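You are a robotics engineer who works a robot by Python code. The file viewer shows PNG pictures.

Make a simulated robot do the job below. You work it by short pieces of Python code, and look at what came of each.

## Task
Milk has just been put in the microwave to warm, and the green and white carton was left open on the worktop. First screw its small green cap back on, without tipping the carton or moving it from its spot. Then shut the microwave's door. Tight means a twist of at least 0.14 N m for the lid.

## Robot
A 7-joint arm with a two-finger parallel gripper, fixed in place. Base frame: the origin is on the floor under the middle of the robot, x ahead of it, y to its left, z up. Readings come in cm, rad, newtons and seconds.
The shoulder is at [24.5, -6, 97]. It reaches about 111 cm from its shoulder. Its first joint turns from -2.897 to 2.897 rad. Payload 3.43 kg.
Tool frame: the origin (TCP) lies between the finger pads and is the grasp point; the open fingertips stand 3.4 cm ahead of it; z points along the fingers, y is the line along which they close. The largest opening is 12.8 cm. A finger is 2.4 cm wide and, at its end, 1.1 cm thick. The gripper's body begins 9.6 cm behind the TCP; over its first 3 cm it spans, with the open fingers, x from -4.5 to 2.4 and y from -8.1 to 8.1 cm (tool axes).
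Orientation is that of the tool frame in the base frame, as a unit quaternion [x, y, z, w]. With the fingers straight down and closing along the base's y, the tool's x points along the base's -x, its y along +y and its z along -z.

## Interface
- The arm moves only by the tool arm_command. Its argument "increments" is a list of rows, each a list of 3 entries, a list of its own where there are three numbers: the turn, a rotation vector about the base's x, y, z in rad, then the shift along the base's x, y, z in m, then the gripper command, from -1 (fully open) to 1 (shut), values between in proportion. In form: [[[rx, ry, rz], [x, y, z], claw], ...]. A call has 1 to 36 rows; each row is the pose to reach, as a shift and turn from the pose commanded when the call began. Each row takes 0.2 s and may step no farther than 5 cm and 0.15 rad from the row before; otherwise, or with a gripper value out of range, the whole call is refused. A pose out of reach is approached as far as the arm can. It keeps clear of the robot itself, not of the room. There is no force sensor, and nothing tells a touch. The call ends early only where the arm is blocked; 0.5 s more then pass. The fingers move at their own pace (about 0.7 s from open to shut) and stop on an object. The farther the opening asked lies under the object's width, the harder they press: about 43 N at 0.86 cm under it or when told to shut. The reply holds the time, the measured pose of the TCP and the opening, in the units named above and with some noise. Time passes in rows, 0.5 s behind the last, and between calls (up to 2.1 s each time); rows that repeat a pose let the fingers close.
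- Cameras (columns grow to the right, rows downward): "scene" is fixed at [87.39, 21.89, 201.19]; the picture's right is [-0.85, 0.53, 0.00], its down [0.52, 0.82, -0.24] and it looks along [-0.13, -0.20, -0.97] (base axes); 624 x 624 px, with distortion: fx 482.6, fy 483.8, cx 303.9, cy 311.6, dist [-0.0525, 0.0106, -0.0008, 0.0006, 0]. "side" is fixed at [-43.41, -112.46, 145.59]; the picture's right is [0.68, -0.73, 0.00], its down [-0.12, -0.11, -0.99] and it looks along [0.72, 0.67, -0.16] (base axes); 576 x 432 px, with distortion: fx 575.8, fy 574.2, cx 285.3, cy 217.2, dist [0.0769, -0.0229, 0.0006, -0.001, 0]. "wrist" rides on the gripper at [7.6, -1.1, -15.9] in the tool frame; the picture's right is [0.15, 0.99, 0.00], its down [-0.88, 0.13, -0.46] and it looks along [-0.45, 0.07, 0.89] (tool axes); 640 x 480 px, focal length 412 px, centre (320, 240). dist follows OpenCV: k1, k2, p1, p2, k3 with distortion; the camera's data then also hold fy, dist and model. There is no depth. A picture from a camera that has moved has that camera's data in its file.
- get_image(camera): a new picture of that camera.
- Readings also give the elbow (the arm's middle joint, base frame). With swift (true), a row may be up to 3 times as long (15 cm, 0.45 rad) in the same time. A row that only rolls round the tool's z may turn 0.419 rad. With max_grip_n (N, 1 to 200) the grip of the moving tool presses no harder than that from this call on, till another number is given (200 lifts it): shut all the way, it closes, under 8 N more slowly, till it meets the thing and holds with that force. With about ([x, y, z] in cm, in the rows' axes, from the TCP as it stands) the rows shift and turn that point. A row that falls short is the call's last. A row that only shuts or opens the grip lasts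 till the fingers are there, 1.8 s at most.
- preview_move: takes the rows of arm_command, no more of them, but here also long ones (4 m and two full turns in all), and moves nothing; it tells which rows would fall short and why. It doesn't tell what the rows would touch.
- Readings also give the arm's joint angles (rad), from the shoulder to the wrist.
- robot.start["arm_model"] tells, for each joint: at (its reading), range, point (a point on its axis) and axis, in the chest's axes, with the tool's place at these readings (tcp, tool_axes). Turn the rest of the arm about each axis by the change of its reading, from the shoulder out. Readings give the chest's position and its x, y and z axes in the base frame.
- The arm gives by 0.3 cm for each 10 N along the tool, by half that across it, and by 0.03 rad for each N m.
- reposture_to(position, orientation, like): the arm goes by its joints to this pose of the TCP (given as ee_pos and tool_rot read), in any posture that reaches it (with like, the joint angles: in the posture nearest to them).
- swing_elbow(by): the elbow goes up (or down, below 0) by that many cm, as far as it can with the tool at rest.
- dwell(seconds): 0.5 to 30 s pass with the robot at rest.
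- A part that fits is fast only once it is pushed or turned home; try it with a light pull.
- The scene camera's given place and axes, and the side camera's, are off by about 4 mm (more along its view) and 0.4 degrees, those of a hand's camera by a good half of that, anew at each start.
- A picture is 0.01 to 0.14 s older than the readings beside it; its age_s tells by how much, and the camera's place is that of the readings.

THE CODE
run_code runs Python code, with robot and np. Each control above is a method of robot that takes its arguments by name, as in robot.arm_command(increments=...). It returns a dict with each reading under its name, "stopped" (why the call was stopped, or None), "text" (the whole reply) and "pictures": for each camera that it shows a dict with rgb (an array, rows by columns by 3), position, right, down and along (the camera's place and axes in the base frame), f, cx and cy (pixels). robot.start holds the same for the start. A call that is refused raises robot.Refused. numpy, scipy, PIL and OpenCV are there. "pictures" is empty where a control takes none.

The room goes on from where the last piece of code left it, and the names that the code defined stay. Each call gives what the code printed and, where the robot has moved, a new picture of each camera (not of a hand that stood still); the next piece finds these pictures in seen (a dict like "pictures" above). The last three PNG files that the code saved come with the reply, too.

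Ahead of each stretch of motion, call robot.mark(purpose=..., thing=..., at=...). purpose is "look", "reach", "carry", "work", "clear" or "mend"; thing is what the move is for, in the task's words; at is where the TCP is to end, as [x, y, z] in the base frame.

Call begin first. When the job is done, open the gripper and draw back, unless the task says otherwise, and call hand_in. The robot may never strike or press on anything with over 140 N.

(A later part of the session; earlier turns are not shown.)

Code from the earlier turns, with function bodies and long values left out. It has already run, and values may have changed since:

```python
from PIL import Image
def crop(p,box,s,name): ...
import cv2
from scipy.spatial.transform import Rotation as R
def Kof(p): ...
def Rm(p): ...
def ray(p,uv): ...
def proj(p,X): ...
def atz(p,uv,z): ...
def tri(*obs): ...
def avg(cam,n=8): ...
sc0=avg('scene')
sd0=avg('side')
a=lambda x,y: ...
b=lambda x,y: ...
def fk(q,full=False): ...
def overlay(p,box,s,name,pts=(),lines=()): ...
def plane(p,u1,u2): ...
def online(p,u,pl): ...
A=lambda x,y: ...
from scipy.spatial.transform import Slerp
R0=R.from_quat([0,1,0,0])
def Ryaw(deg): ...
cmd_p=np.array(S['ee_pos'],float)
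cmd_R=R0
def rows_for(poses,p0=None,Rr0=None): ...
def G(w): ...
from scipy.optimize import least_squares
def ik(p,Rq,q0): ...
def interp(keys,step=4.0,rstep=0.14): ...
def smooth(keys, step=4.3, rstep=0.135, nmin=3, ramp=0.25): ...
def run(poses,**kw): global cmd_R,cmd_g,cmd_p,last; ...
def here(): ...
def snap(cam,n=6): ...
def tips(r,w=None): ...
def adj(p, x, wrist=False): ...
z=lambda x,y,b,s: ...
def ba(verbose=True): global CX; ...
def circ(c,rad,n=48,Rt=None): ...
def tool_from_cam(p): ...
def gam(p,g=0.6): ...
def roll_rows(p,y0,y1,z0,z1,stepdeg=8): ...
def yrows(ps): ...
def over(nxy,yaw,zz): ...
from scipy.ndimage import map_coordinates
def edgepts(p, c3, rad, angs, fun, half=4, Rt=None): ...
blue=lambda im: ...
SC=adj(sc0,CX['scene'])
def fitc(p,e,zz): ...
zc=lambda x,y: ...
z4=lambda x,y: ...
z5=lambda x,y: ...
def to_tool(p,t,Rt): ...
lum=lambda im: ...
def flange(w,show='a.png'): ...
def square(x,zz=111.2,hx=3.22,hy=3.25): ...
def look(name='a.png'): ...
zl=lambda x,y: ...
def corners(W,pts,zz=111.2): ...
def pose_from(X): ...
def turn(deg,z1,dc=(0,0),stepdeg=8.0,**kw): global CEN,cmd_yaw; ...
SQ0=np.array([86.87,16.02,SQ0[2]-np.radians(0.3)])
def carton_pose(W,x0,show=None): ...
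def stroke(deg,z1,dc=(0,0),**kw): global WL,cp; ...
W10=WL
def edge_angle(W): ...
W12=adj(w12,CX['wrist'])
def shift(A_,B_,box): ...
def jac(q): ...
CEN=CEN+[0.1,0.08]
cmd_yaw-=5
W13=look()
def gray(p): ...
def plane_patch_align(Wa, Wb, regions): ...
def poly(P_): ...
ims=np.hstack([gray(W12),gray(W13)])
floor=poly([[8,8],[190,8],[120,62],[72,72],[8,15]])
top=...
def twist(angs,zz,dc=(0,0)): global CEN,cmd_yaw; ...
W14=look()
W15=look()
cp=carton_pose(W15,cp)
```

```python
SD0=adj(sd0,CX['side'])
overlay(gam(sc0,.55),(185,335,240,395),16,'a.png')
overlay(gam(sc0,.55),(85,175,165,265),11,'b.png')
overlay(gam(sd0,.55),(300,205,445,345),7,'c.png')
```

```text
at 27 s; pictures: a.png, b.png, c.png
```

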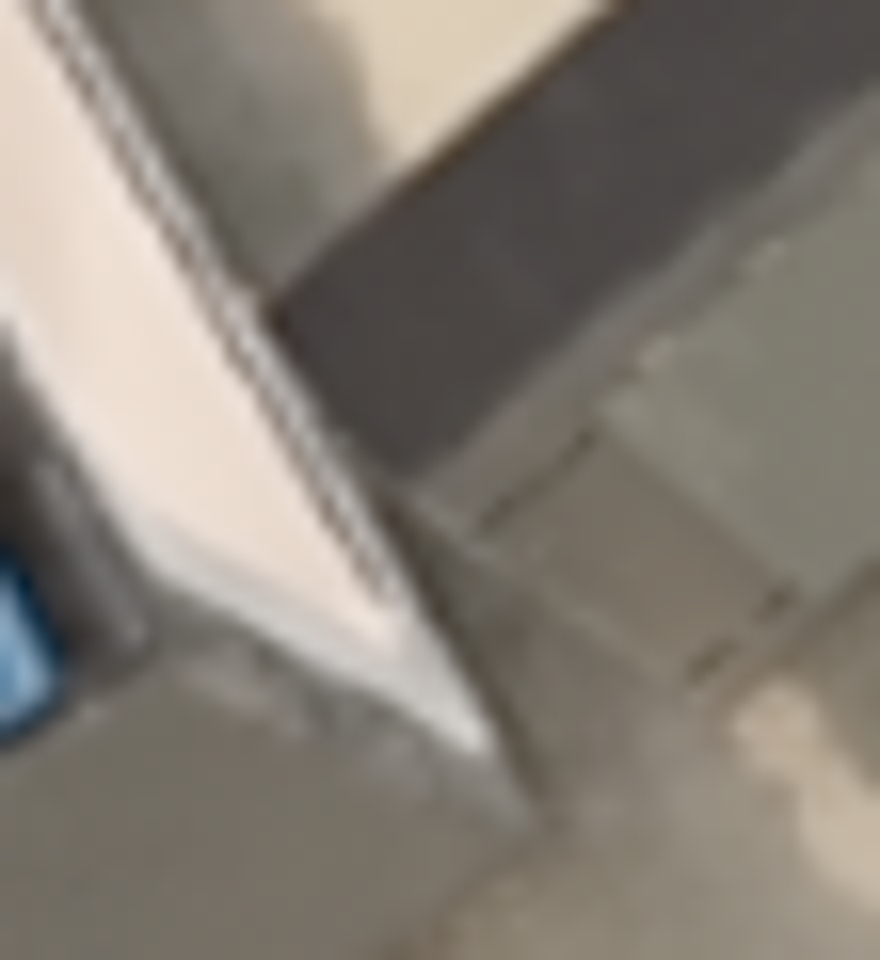

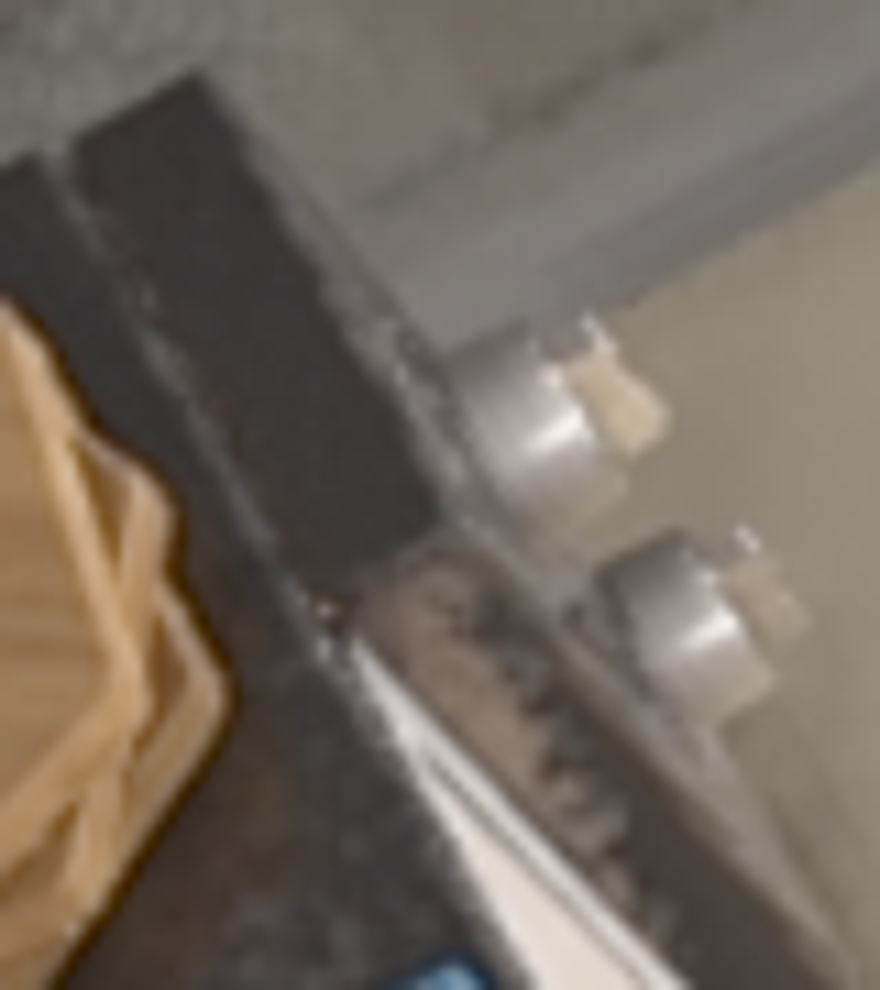

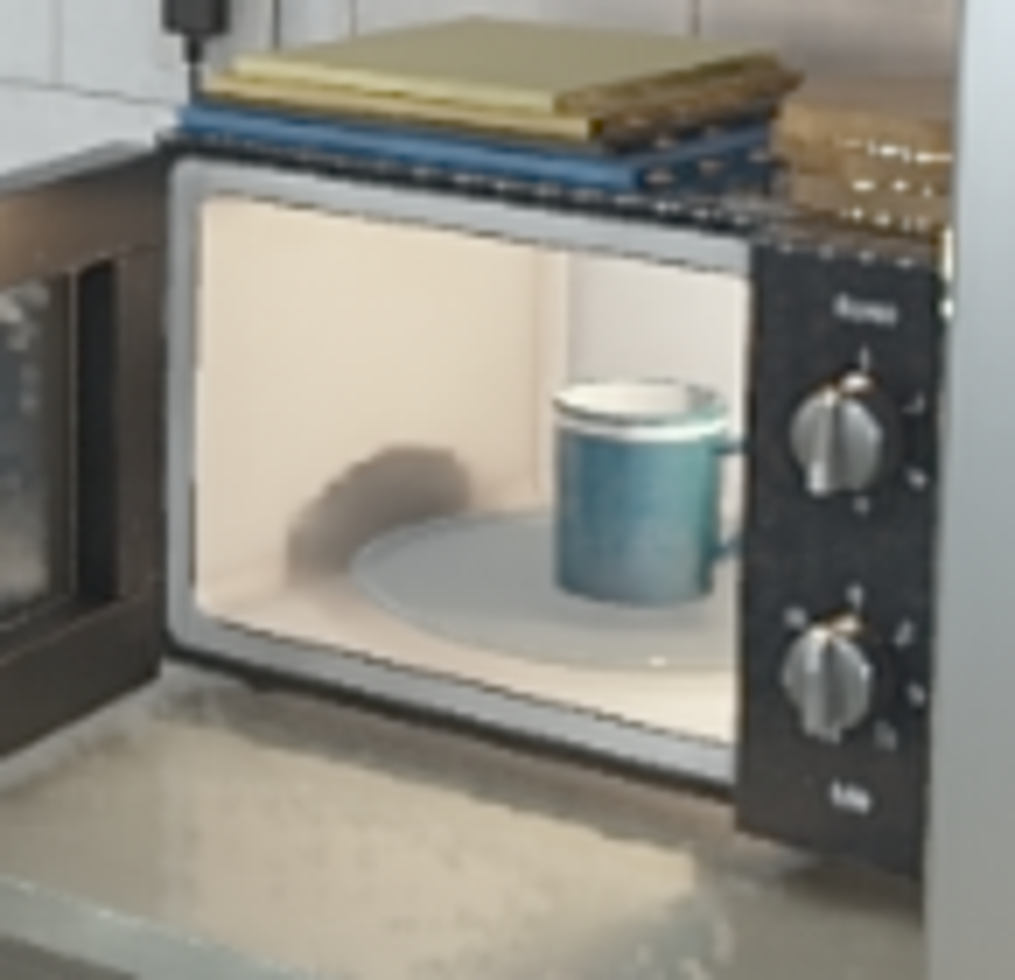

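```python
za=lambda x,y:z(x,y,(185,335),16);zb=lambda x,y:z(x,y,(85,175),11);zs=lambda x,y:z(x,y,(300,205),7)
print('panel front left top',tri((SC,zb(447,522)),(SD0,zs(752,243))))
print('panel front right top',tri((SC,zb(198,66)),(SD0,zs(942,266))))
print('hinge inner',tri((SC,za(270,320)),(SD0,zs(160,148))))
zt=115.1
for nm,u in dict(door_hinge_in=za(270,320),door_hinge_out=za(402,488),body_corner=za(145,640),panel_back_left=zb(320,608),panel_back_right=zb(68,145),panelFL=zb(447,522),panelFR=zb(198,66),door_free_out=a(603,128),door_free_in=a(567,88)).items(): print(nm,atz(SC,u,zt).round(2))
print('door bottom hinge out',atz(SC,za(700,715),91))
```

```text
panel front left top (array([ 95.9 , -29.93, 114.87]), [array([0.31, 0.16]), array([ 0.21, -0.1 ])])
panel front right top (array([ 95.32, -39.15, 115.63]), [array([3.55, 2.09]), array([ 2.48, -1.42])])
hinge inner (array([ 95.89,   0.56, 115.15]), [array([-0.41, -0.13]), array([-0.24,  0.06])])
door_hinge_in [ 95.84   0.6  115.1 ]
door_hinge_out [ 95.51   3.04 115.1 ]
body_corner [ 98.78   3.   115.1 ]
panel_back_left [ 98.55 -29.6  115.1 ]
panel_back_right [ 98.48 -40.2  115.1 ]
panelFL [ 95.91 -29.85 115.1 ]
panelFR [ 95.77 -40.34 115.1 ]
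door_free_out [ 63.97  -2.59 115.1 ]
door_free_in [ 64.32  -5.19 115.1 ]
door bottom hinge out [95.78693856  2.85885447 91.        ]
at 27 s; pictures: none, as the robot has not moved
```

```python
H=np.array([95.9,3.1]);RHO=24.;TH=30.;ZC=112.9
def door_pose(phi,gap=0.,rho=RHO,zc=ZC):
    f=np.radians(phi);u=np.array([-np.sin(f),-np.cos(f)]);nn=np.array([-np.cos(f),np.sin(f)])
    Rq=R.from_euler('z',-phi,degrees=True)*R.from_euler('y',-TH,degrees=True)*R0
    cpt=np.r_[H+rho*u+gap*nn,zc];return (cpt-Rq.apply([-1.15,0,3.4]),Rq,1.0)
pxy=np.array([87.13,15.92])
rel=[(np.r_[87.2,15.96,114.25],cmd_R,1.0),(np.r_[pxy,114.8],cmd_R,1.0),(np.r_[pxy,114.8],cmd_R,G(4.6)),(np.r_[pxy,115.6],cmd_R,G(4.6)),(np.r_[pxy,117.2],cmd_R,G(4.6)),(np.r_[pxy-[.3,.2],118.6],cmd_R,G(4.6))]
plan=rel+[((80,11,118.3),Slerp([0,1],R.concatenate([cmd_R,door_pose(80)[1]]))(.5),0),door_pose(80,3)]+[door_pose(p_) for p_ in np.arange(80,-3,-8)]+[door_pose(0,10)]
print(robot.preview_move(increments=rows_for(plan))['text'])
q=np.array(last['joint angles'])
for p_,Rq,g in interp([here()]+plan[5:])[::2]:
    q,e=ik(p_+[-1.5,0,1.3],Rq,q);print(p_.round(1),q.round(2),round(e,2),fk(q,True)[2][[3,4,5]].round(0).tolist())
robot.mark(purpose='clear',thing='small green cap',at=[86.8,15.7,118.6])
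r=run(rel)
W16=look();cp=carton_pose(W16,cp)
d16=snap('side');overlay(gam(d16,.7),(245,210,295,250),22,'b.png')
```

```text
every row is in reach
[ 87.   15.9 116.1] [-0.61  0.64 -0.38  0.82  0.98  1.84  0.4 ] 0.0 [[50.0, 10.0, 131.0], [79.0, 21.0, 140.0], [86.0, 16.0, 142.0]]
[ 84.6  14.1 118.5] [-0.73  0.58 -0.55  0.91  0.93  1.82  0.46] 0.0 [[47.0, 11.0, 133.0], [76.0, 21.0, 142.0], [82.0, 16.0, 145.0]]
[ 80.   11.  118.3] [-0.98  0.5  -0.79  1.14  1.01  1.67  0.47] 0.0 [[41.0, 13.0, 136.0], [71.0, 23.0, 141.0], [77.0, 17.0, 144.0]]
[ 74.2   6.7 116.3] [-1.19  0.4  -0.86  1.42  1.21  1.43  0.49] 0.0 [[35.0, 12.0, 138.0], [65.0, 23.0, 138.0], [71.0, 17.0, 140.0]]
[ 71.8   1.6 115.3] [-1.23  0.3  -0.85  1.58  1.25  1.27  0.57] 0.0 [[33.0, 8.0, 140.0], [62.0, 20.0, 137.0], [68.0, 14.0, 138.0]]
[ 73.1  -5.  115.3] [-1.23  0.1  -0.84  1.74  1.06  1.05  0.5 ] 0.0 [[30.0, -0.0, 142.0], [59.0, 12.0, 139.0], [66.0, 6.0, 138.0]]
[ 76.3 -11.  115.3] [-1.16 -0.01 -0.9   1.8   0.83  0.91  0.32] 0.0 [[28.0, -5.0, 143.0], [59.0, 3.0, 140.0], [66.0, -2.0, 138.0]]
[ 80.9 -15.8 115.3] [-1.02  0.01 -1.02  1.78  0.4   0.86  0.19] 0.0 [[29.0, -5.0, 143.0], [61.0, -6.0, 140.0], [69.0, -9.0, 138.0]]
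[ 86.7 -19.2 115.3] [-0.58  0.17 -0.95  1.65 -0.24  0.85  0.18] 0.01 [[35.0, -3.0, 142.0], [65.0, -15.0, 140.0], [73.0, -16.0, 138.0]]
[ 93.2 -20.9 115.3] [-0.14  0.35 -0.7   1.39 -0.72  0.84  0.21] 0.01 [[43.0, -6.0, 139.0], [71.0, -22.0, 140.0], [79.0, -21.0, 138.0]]
[ 86.5 -20.9 115.3] [-0.27  0.18 -0.77  1.61 -0.54  0.84  0.04] 0.0 [[36.0, -6.0, 141.0], [64.0, -21.0, 140.0], [72.0, -21.0, 138.0]]
t: 28.8
ee_pos: [86.67, 15.74, 118.56]
tool_rot: [0.507, 0.862, -0.001, 0.0]
opening: 4.61
joint angles: [-0.592, 0.586, -0.344, 0.822, 0.812, 1.826, 0.574]
elbow: [48.9, 8.46, 132.67]
joints allow a turn about the tool's z of: [2.618, -5.411]
chest position: [25.8, -0.05, 96.56]
chest axes: [[0.9999, 0.0, -0.0138], [0.0, 1.0, 0.0], [0.0138, 0.0, 0.9999]]
cmd [ 86.83  15.72 118.6 ] err [-0.16  0.02 -0.04] [-0.0017  0.001   0.0013]
tcp by camera [ 86.65  15.75 118.57] by joints [ 86.61  15.65 118.65] yaw -61.0 turned 289.0
carton centre [86.64 16.47] turn deg -19.3 cost 240
at 29 s; pictures: scene, wrist, side, a.png, b.png
```

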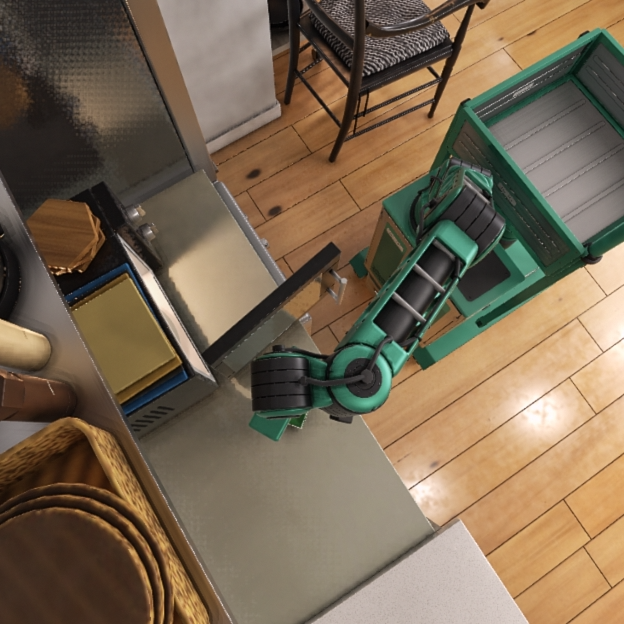

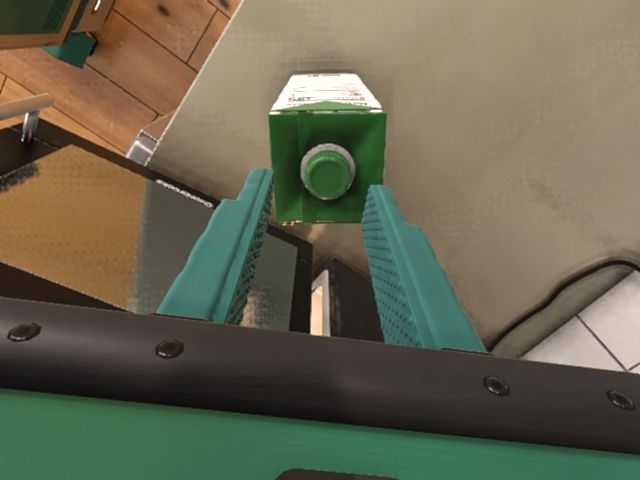

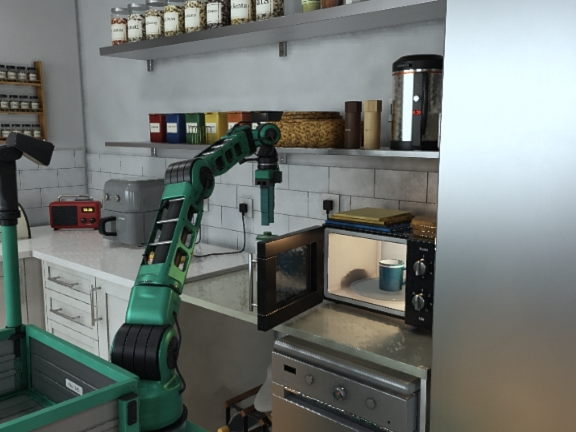

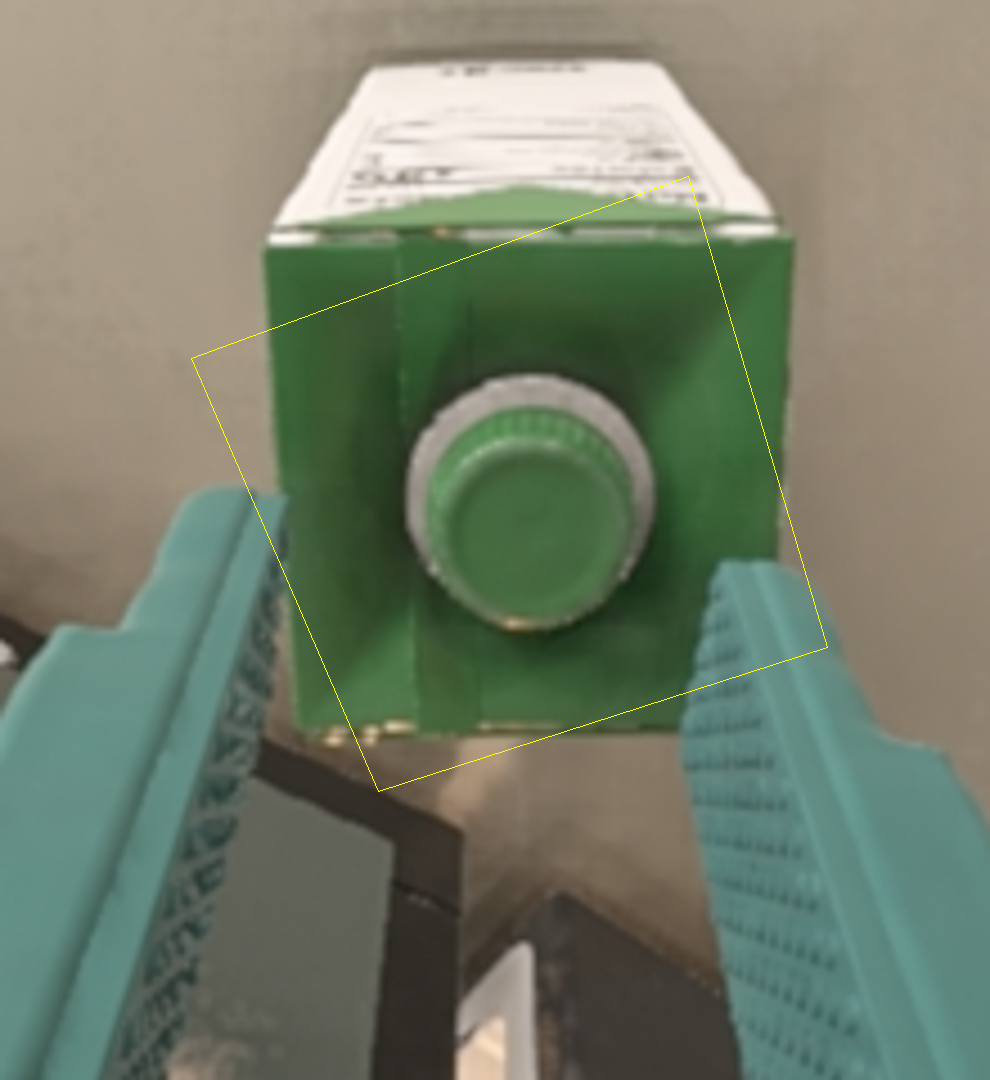

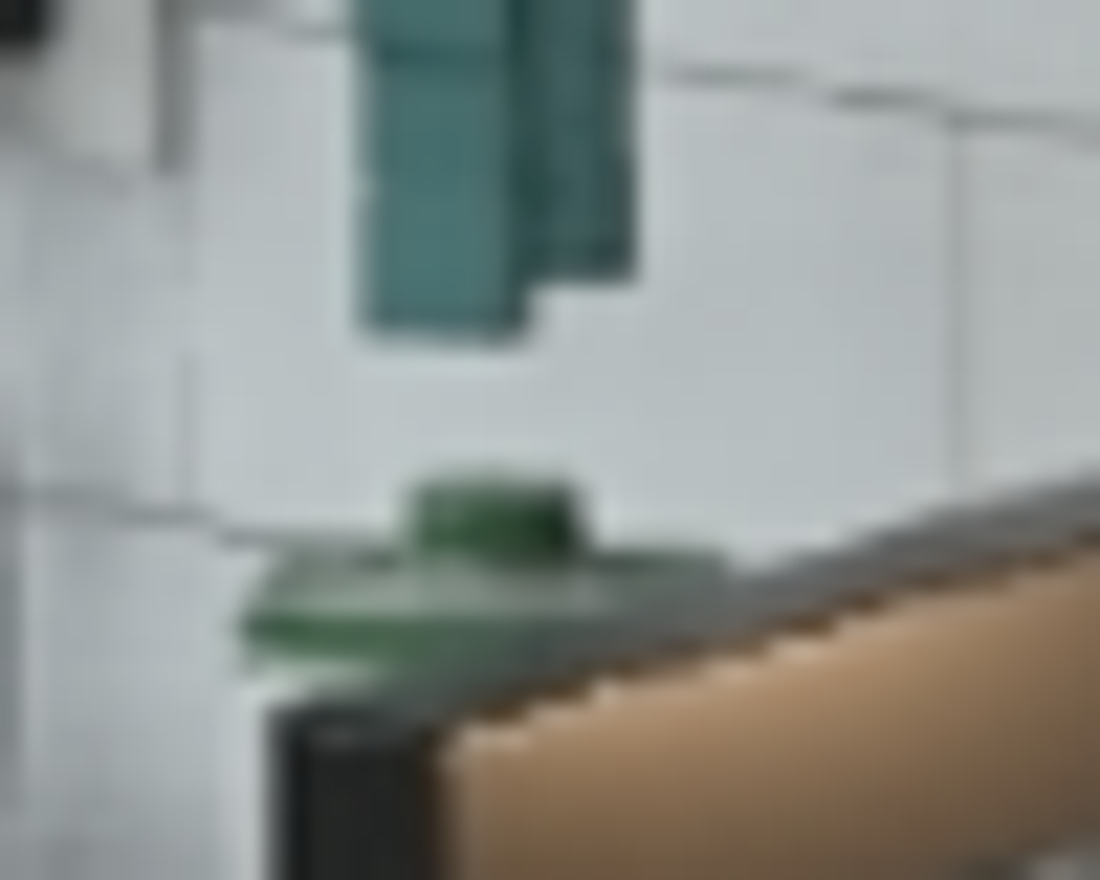

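```python
mid=Slerp([0,1],R.concatenate([cmd_R,door_pose(80)[1]]))(.5)
path=smooth([here(),((79.5,11,118.2),mid,0.9),door_pose(80,3.5),door_pose(80,0.8)],step=3.4)
robot.mark(purpose='reach',thing="microwave's door",at=door_pose(80,0.8)[0].round(1).tolist())
print(len(path));r=run(path)
phis=[79.3,77.3,74,69.5,64,58,52,46,40,34,28,22.5,17.5,13,9.5,7,5.5]
push=[door_pose(p_) for p_ in phis]
robot.mark(purpose='work',thing="microwave's door",at=door_pose(-1)[0].round(1).tolist())
r=run(push)
w17=snap('wrist');s17=snap('scene');d17=snap('side')
def door_lines(phi):
    f=np.radians(phi);u=np.array([-np.sin(f),-np.cos(f),0]);nn=np.array([-np.cos(f),np.sin(f),0]);h=np.r_[H,115.1]
    return [np.array([h,h+32.5*u,h+32.5*u-2.6*nn,h-2.6*nn,h]),np.array([h,h+32.5*u,h+32.5*u-[0,0,24],h-[0,0,24],h])]
overlay(gam(adj(s17,CX['scene']),.6),(80,170,280,400),4.5,'a.png',[],door_lines(5.5)[:1])
overlay(gam(adj(d17,CX['side']),.6),(300,195,445,345),7,'b.png',[],door_lines(5.5)[1:])
```

```text
7
t: 31.2
ee_pos: [71.53, 2.49, 115.41]
tool_rot: [0.622, 0.739, -0.167, 0.197]
opening: 0.0
joint angles: [-1.316, 0.314, -0.935, 1.6, 1.18, 1.285, 0.641]
elbow: [31.79, 8.81, 139.73]
joints allow a turn about the tool's z of: [2.443, -5.236]
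chest position: [25.79, -0.04, 96.56]
chest axes: [[0.9999, 0.0, -0.0138], [0.0, 1.0, -0.0001], [0.0138, 0.0001, 0.9999]]
cmd [ 71.66   2.38 115.27] err [-0.13  0.11  0.14] [ 0.0008  0.0019 -0.0035]
t: 35.2
ee_pos: [90.92, -20.51, 115.42]
tool_rot: [0.047, 0.965, -0.011, 0.259]
opening: 0.0
joint angles: [-0.326, 0.288, -0.869, 1.503, -0.616, 0.817, 0.222]
elbow: [40.42, -3.75, 140.12]
joints allow a turn about the tool's z of: [2.967, -3.665]
chest position: [25.8, -0.05, 96.56]
chest axes: [[0.9999, 0.0, -0.0138], [0.0, 1.0, 0.0], [0.0138, 0.0, 0.9999]]
cmd [ 90.92 -20.53 115.27] err [0.   0.02 0.15] [ 0.003  -0.001  -0.0005]
at 35 s; pictures: scene, wrist, side, a.png, b.png
```

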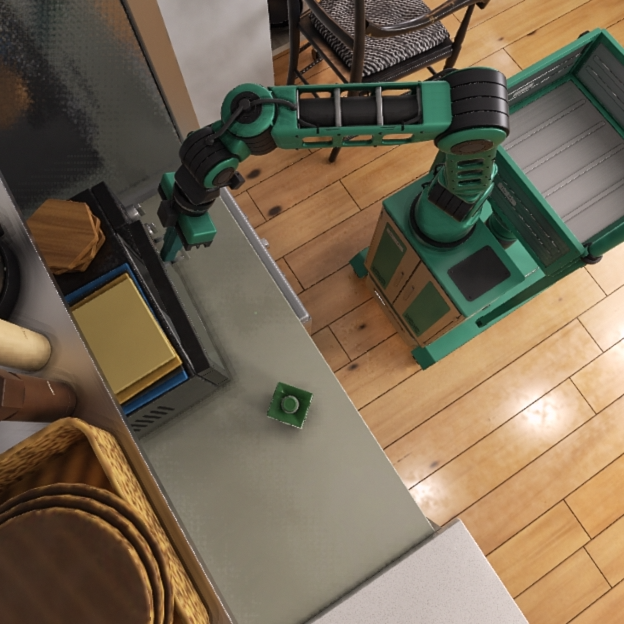

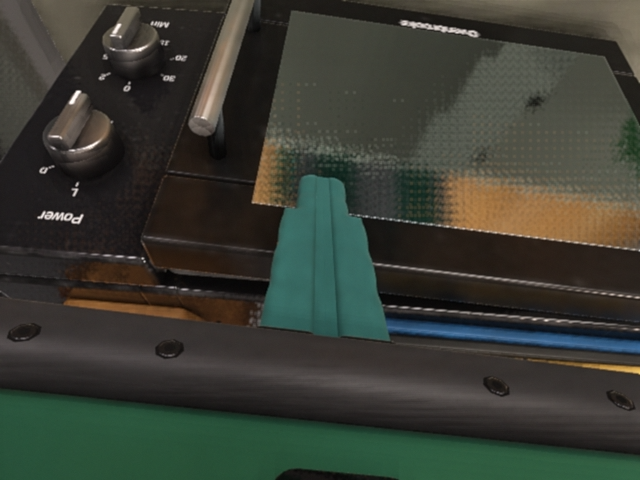

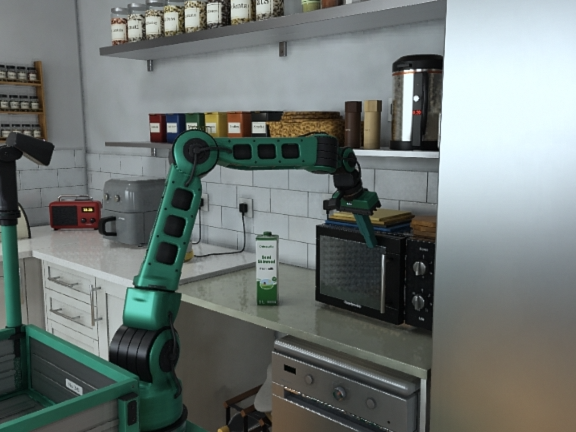

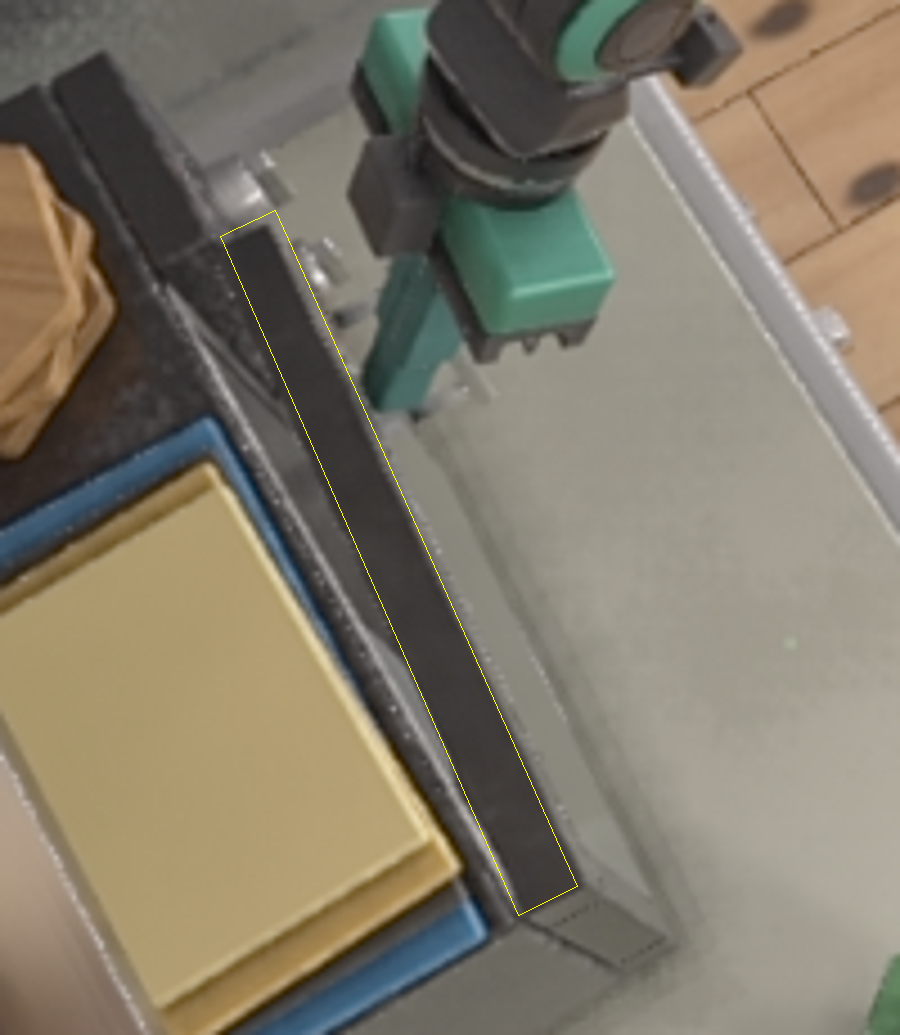

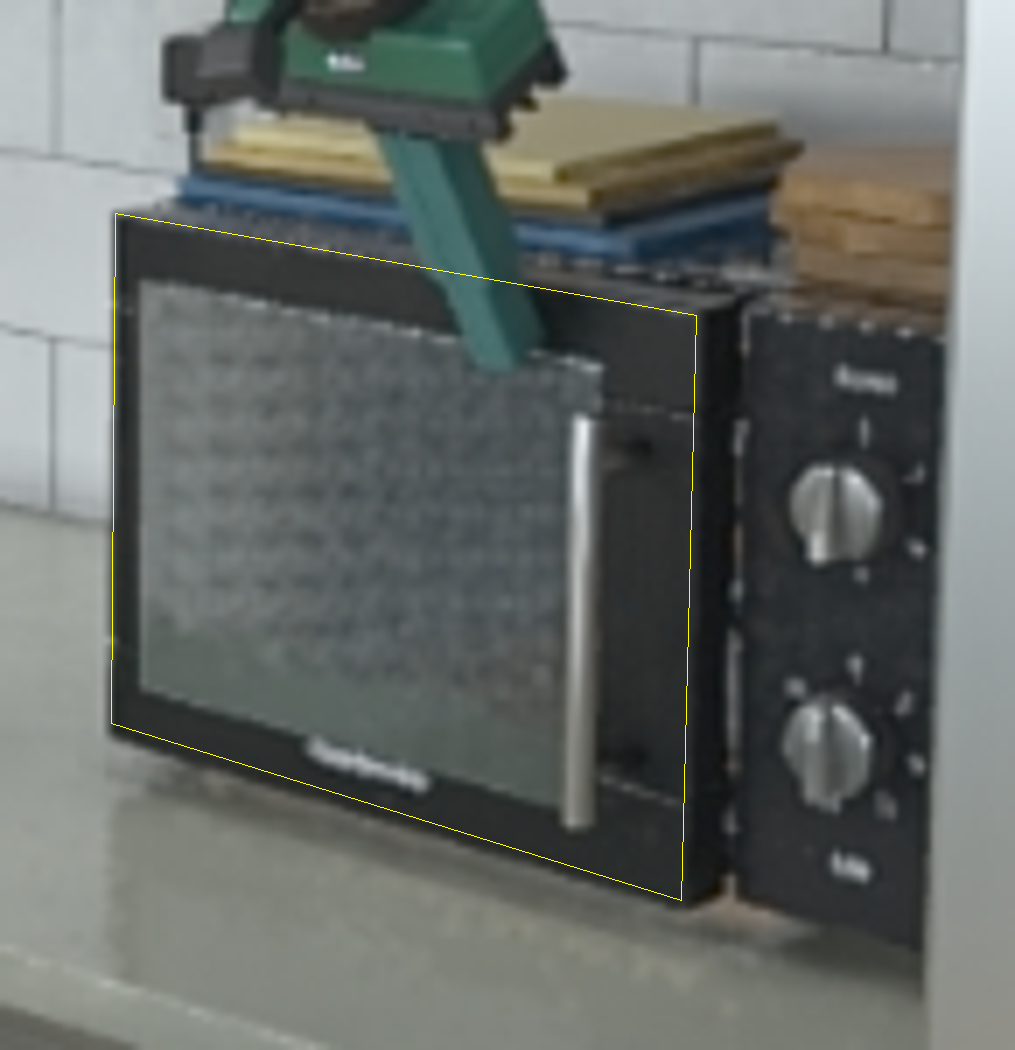

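```python
r=run([door_pose(4),door_pose(2.3),door_pose(0.9),door_pose(0),door_pose(0,-0.3)])
w18=snap('wrist');s18=snap('scene');d18=snap('side')
overlay(gam(adj(s18,CX['scene']),.6),(80,170,280,400),4.5,'a.png',[],door_lines(0)[:1])
overlay(gam(adj(d18,CX['side']),.6),(300,195,445,345),7,'b.png',[],door_lines(0)[1:])
overlay(gam(w18,.6),(0,0,340,340),3,'c.png')
```

```text
t: 36.4
ee_pos: [92.66, -20.93, 115.37]
tool_rot: [0.003, 0.968, 0.001, 0.252]
opening: 0.0
joint angles: [-0.192, 0.356, -0.801, 1.395, -0.789, 0.827, 0.255]
elbow: [43.33, -5.39, 138.6]
joints allow a turn about the tool's z of: [3.142, -3.491]
chest position: [25.79, 0.02, 96.75]
chest axes: [[0.9999, 0.0, -0.0131], [0.0, 1.0, 0.0], [0.0131, 0.0, 0.9999]]
cmd [ 93.5  -20.9  115.27] err [-0.84 -0.03  0.1 ] [ 0.0035  0.0142 -0.0053]
at 36 s; pictures: scene, wrist, side, a.png, b.png, c.png
```

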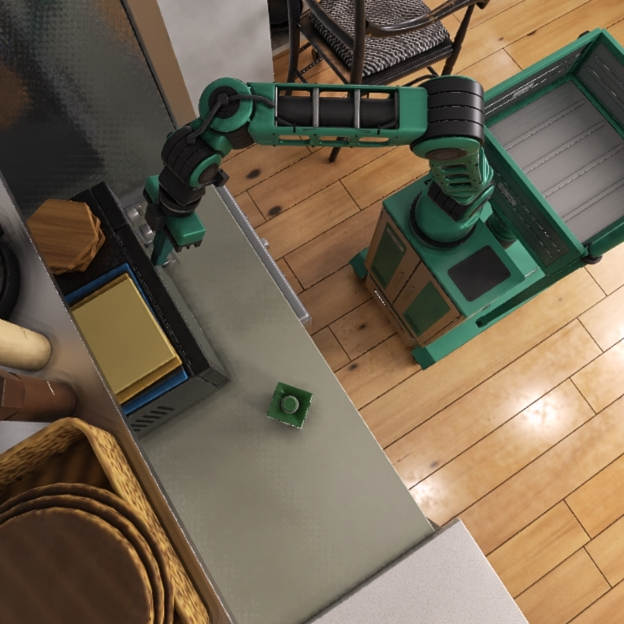

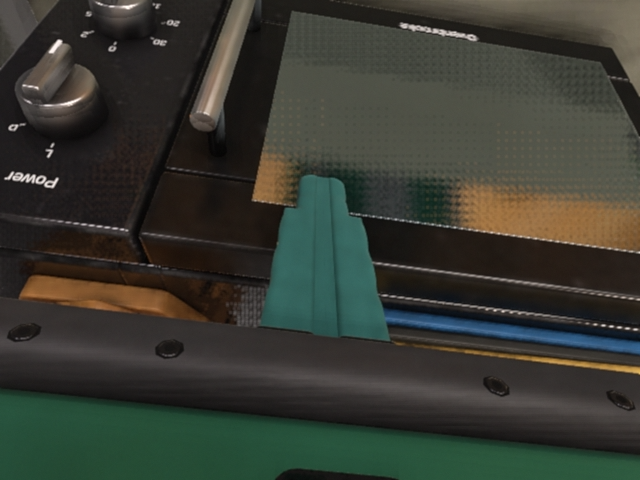

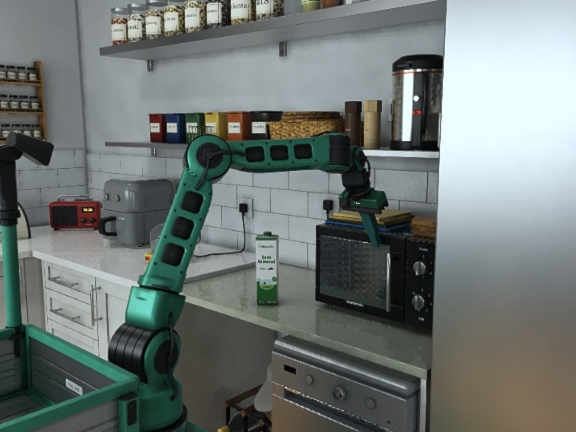

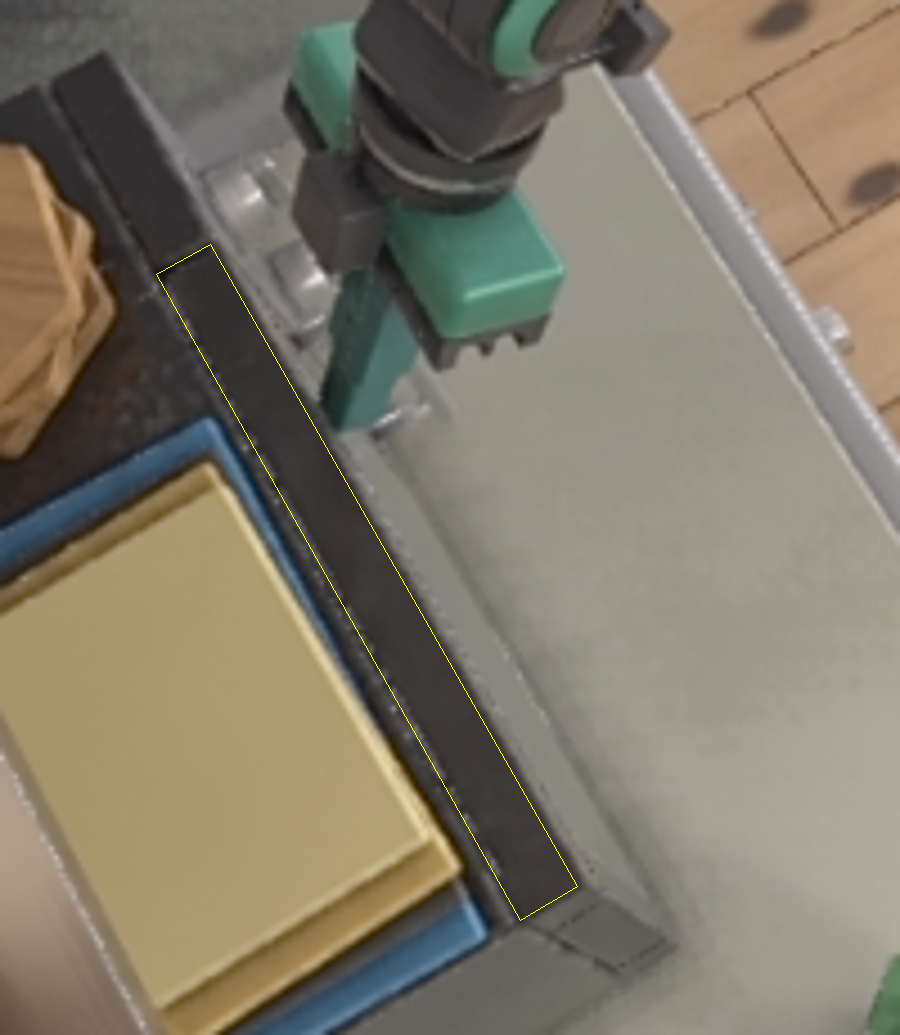

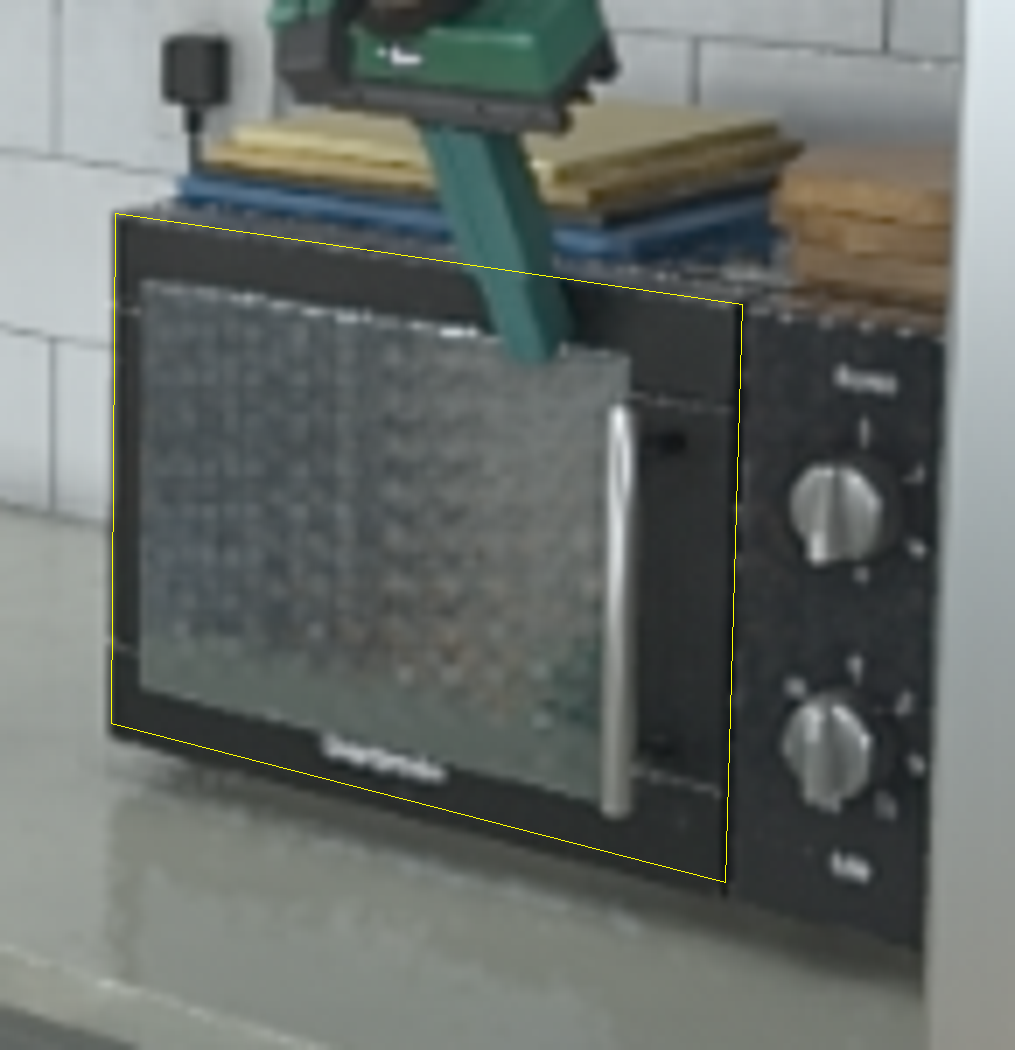

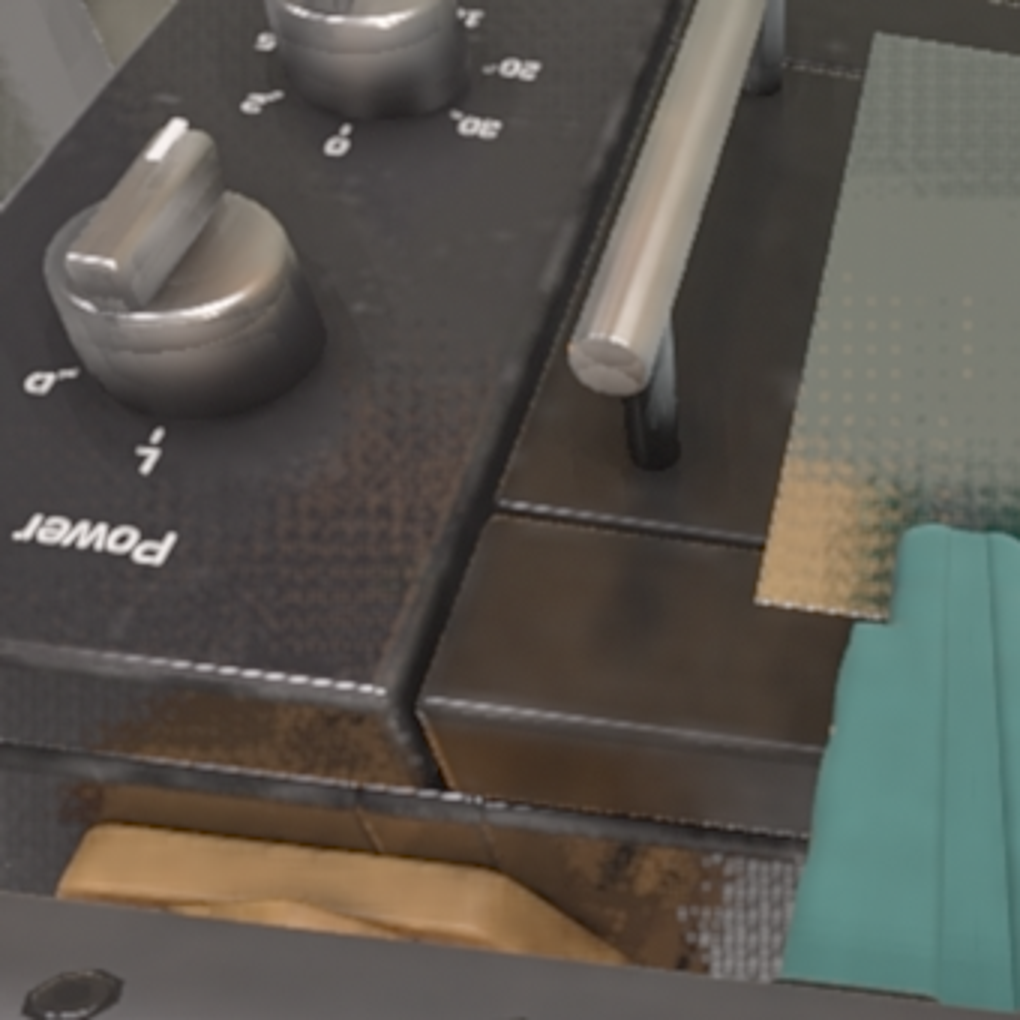

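```python
p0=cmd_p.copy()
path=smooth([here(),(p0+[-6,0.5,2.5],cmd_R,1.0),(p0+[-13,2,6],cmd_R,-0.2),(p0+[-20,3.5,9],cmd_R,-1.0)],step=3.6)
path[-1]=(path[-1][0],path[-1][1],-1.0)
print(len(path),robot.preview_move(increments=rows_for(path))['text'])
robot.mark(purpose='clear',thing="microwave's door",at=path[-1][0].round(1).tolist())
r=run(path)
w19=snap('wrist');s19=snap('scene');d19=snap('side')
overlay(gam(adj(s19,CX['scene']),.6),(80,170,330,440),4,'a.png',[],door_lines(0)[:1]+[square(SQ0)])
overlay(gam(adj(d19,CX['side']),.6),(240,195,445,345),5.5,'b.png')
print('door then/now',shift(s18,s19,(160,290,215,380)),shift(d18,d19,(378,250,400,318)))
print('microwave top start/now',shift(sc0,s19,(30,195,110,280)),shift(sc0,s19,(75,290,160,400)),'knobs',shift(sd0,d19,(410,250,432,322)))
print('cap now',tri((adj(s19,CX['scene']),(289.8,403.5)),(adj(d19,CX['side']),(267,232))))
```

```text
7 every row is in reach
t: 38.9
ee_pos: [73.41, -17.27, 124.43]
tool_rot: [-0.001, 0.966, 0.0, 0.258]
opening: 12.81
joint angles: [-0.545, -0.248, -0.63, 1.747, 0.183, 1.051, -0.293]
elbow: [18.92, -11.99, 141.83]
joints allow a turn about the tool's z of: [3.665, -2.967]
chest position: [25.82, 0.01, 96.59]
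chest axes: [[0.9999, 0.0, -0.0137], [0.0, 1.0, 0.0], [0.0137, 0.0, 0.9999]]
cmd [ 73.5  -17.4  124.27] err [-0.09  0.13  0.16] [-0.0005  0.0016  0.0019]
door then/now (array([-0.02,  0.01]), 0.0003, 0.9991) (array([-0.02,  0.02]), -0.0, 0.9996)
microwave top start/now (array([-0.09, -0.6 ]), 0.0048, 0.9241) (array([0.  , 0.28]), -0.0022, 0.6006) knobs (array([-0.01,  0.4 ]), -0.0041, 0.9314)
cap now (array([ 86.91,  16.18, 112.41]), [array([-0.28, -0.07]), array([-0.16,  0.01])])
at 39 s; pictures: scene, wrist, side, a.png, b.png
```

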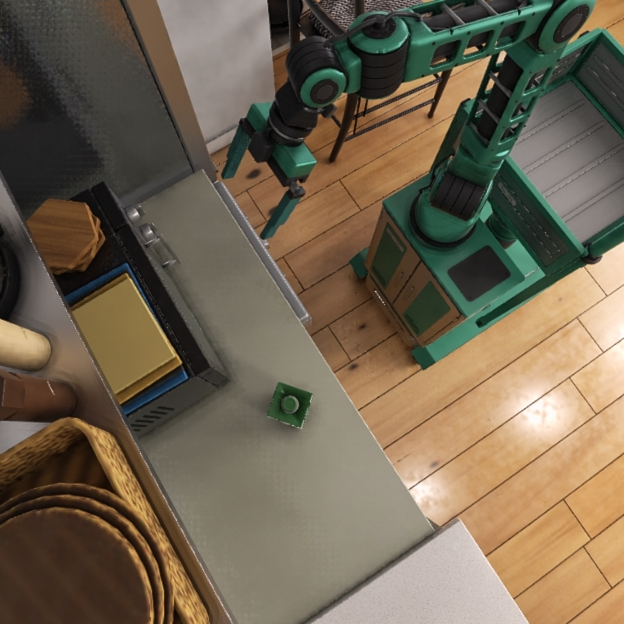

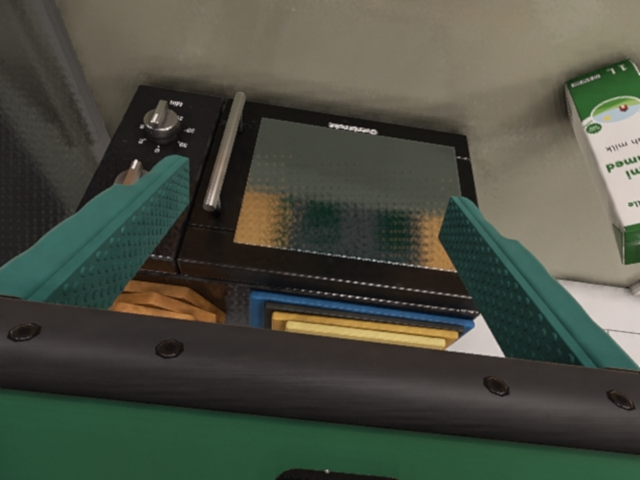

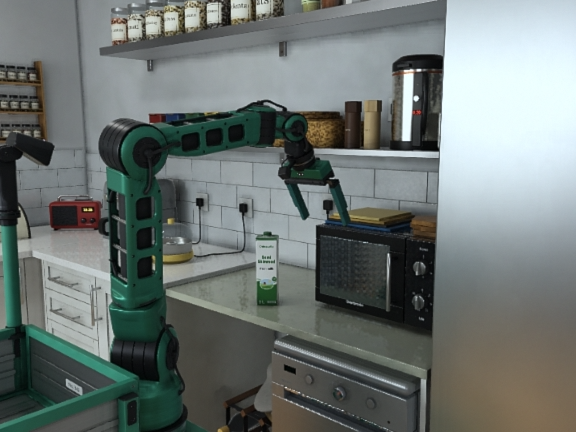

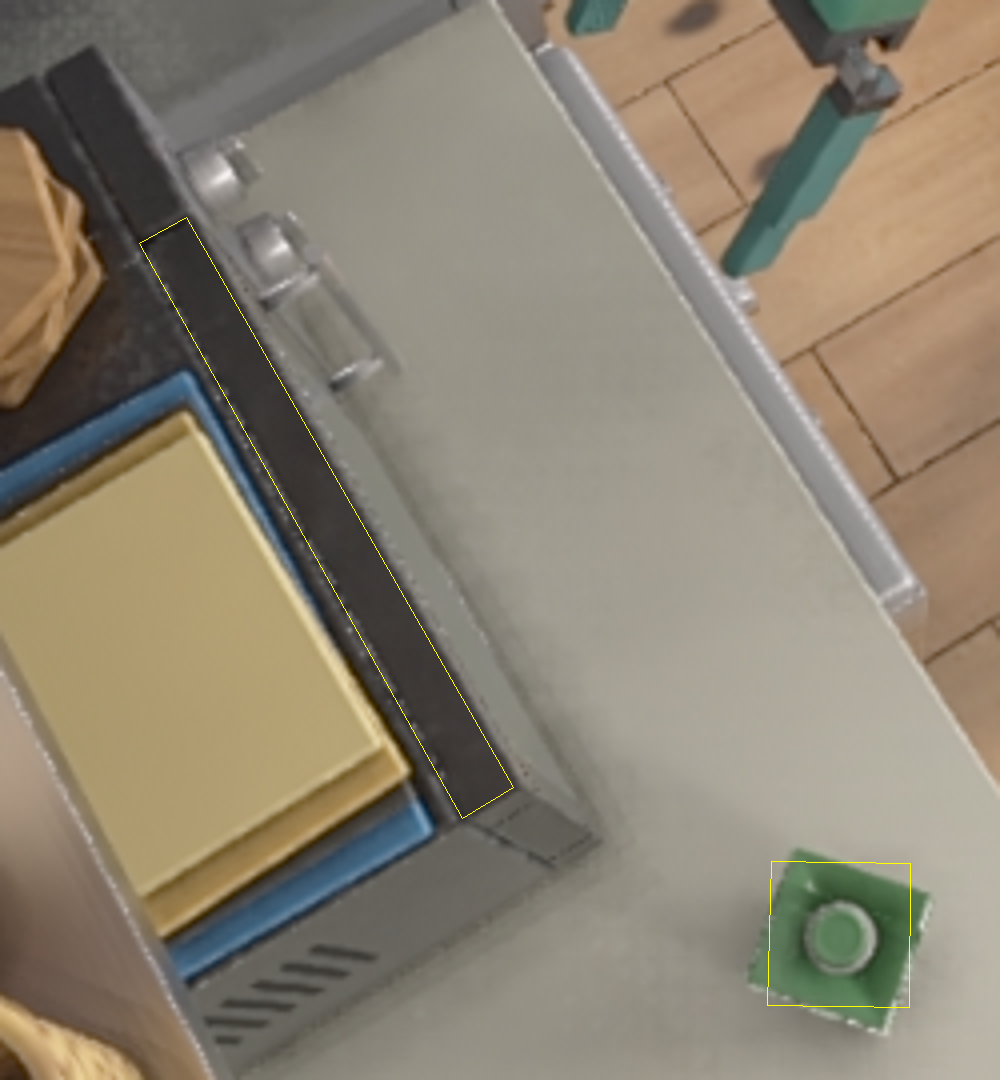

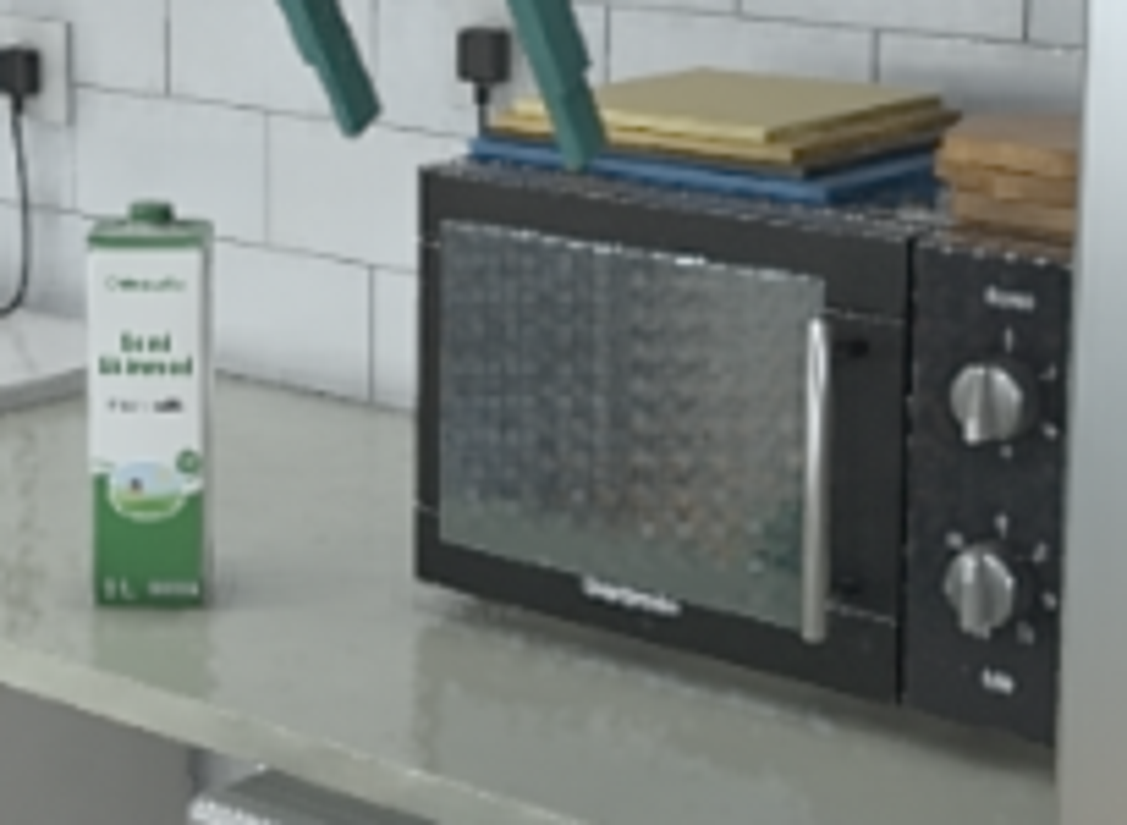

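Request:
hand_in()

```text
Handed in.
```

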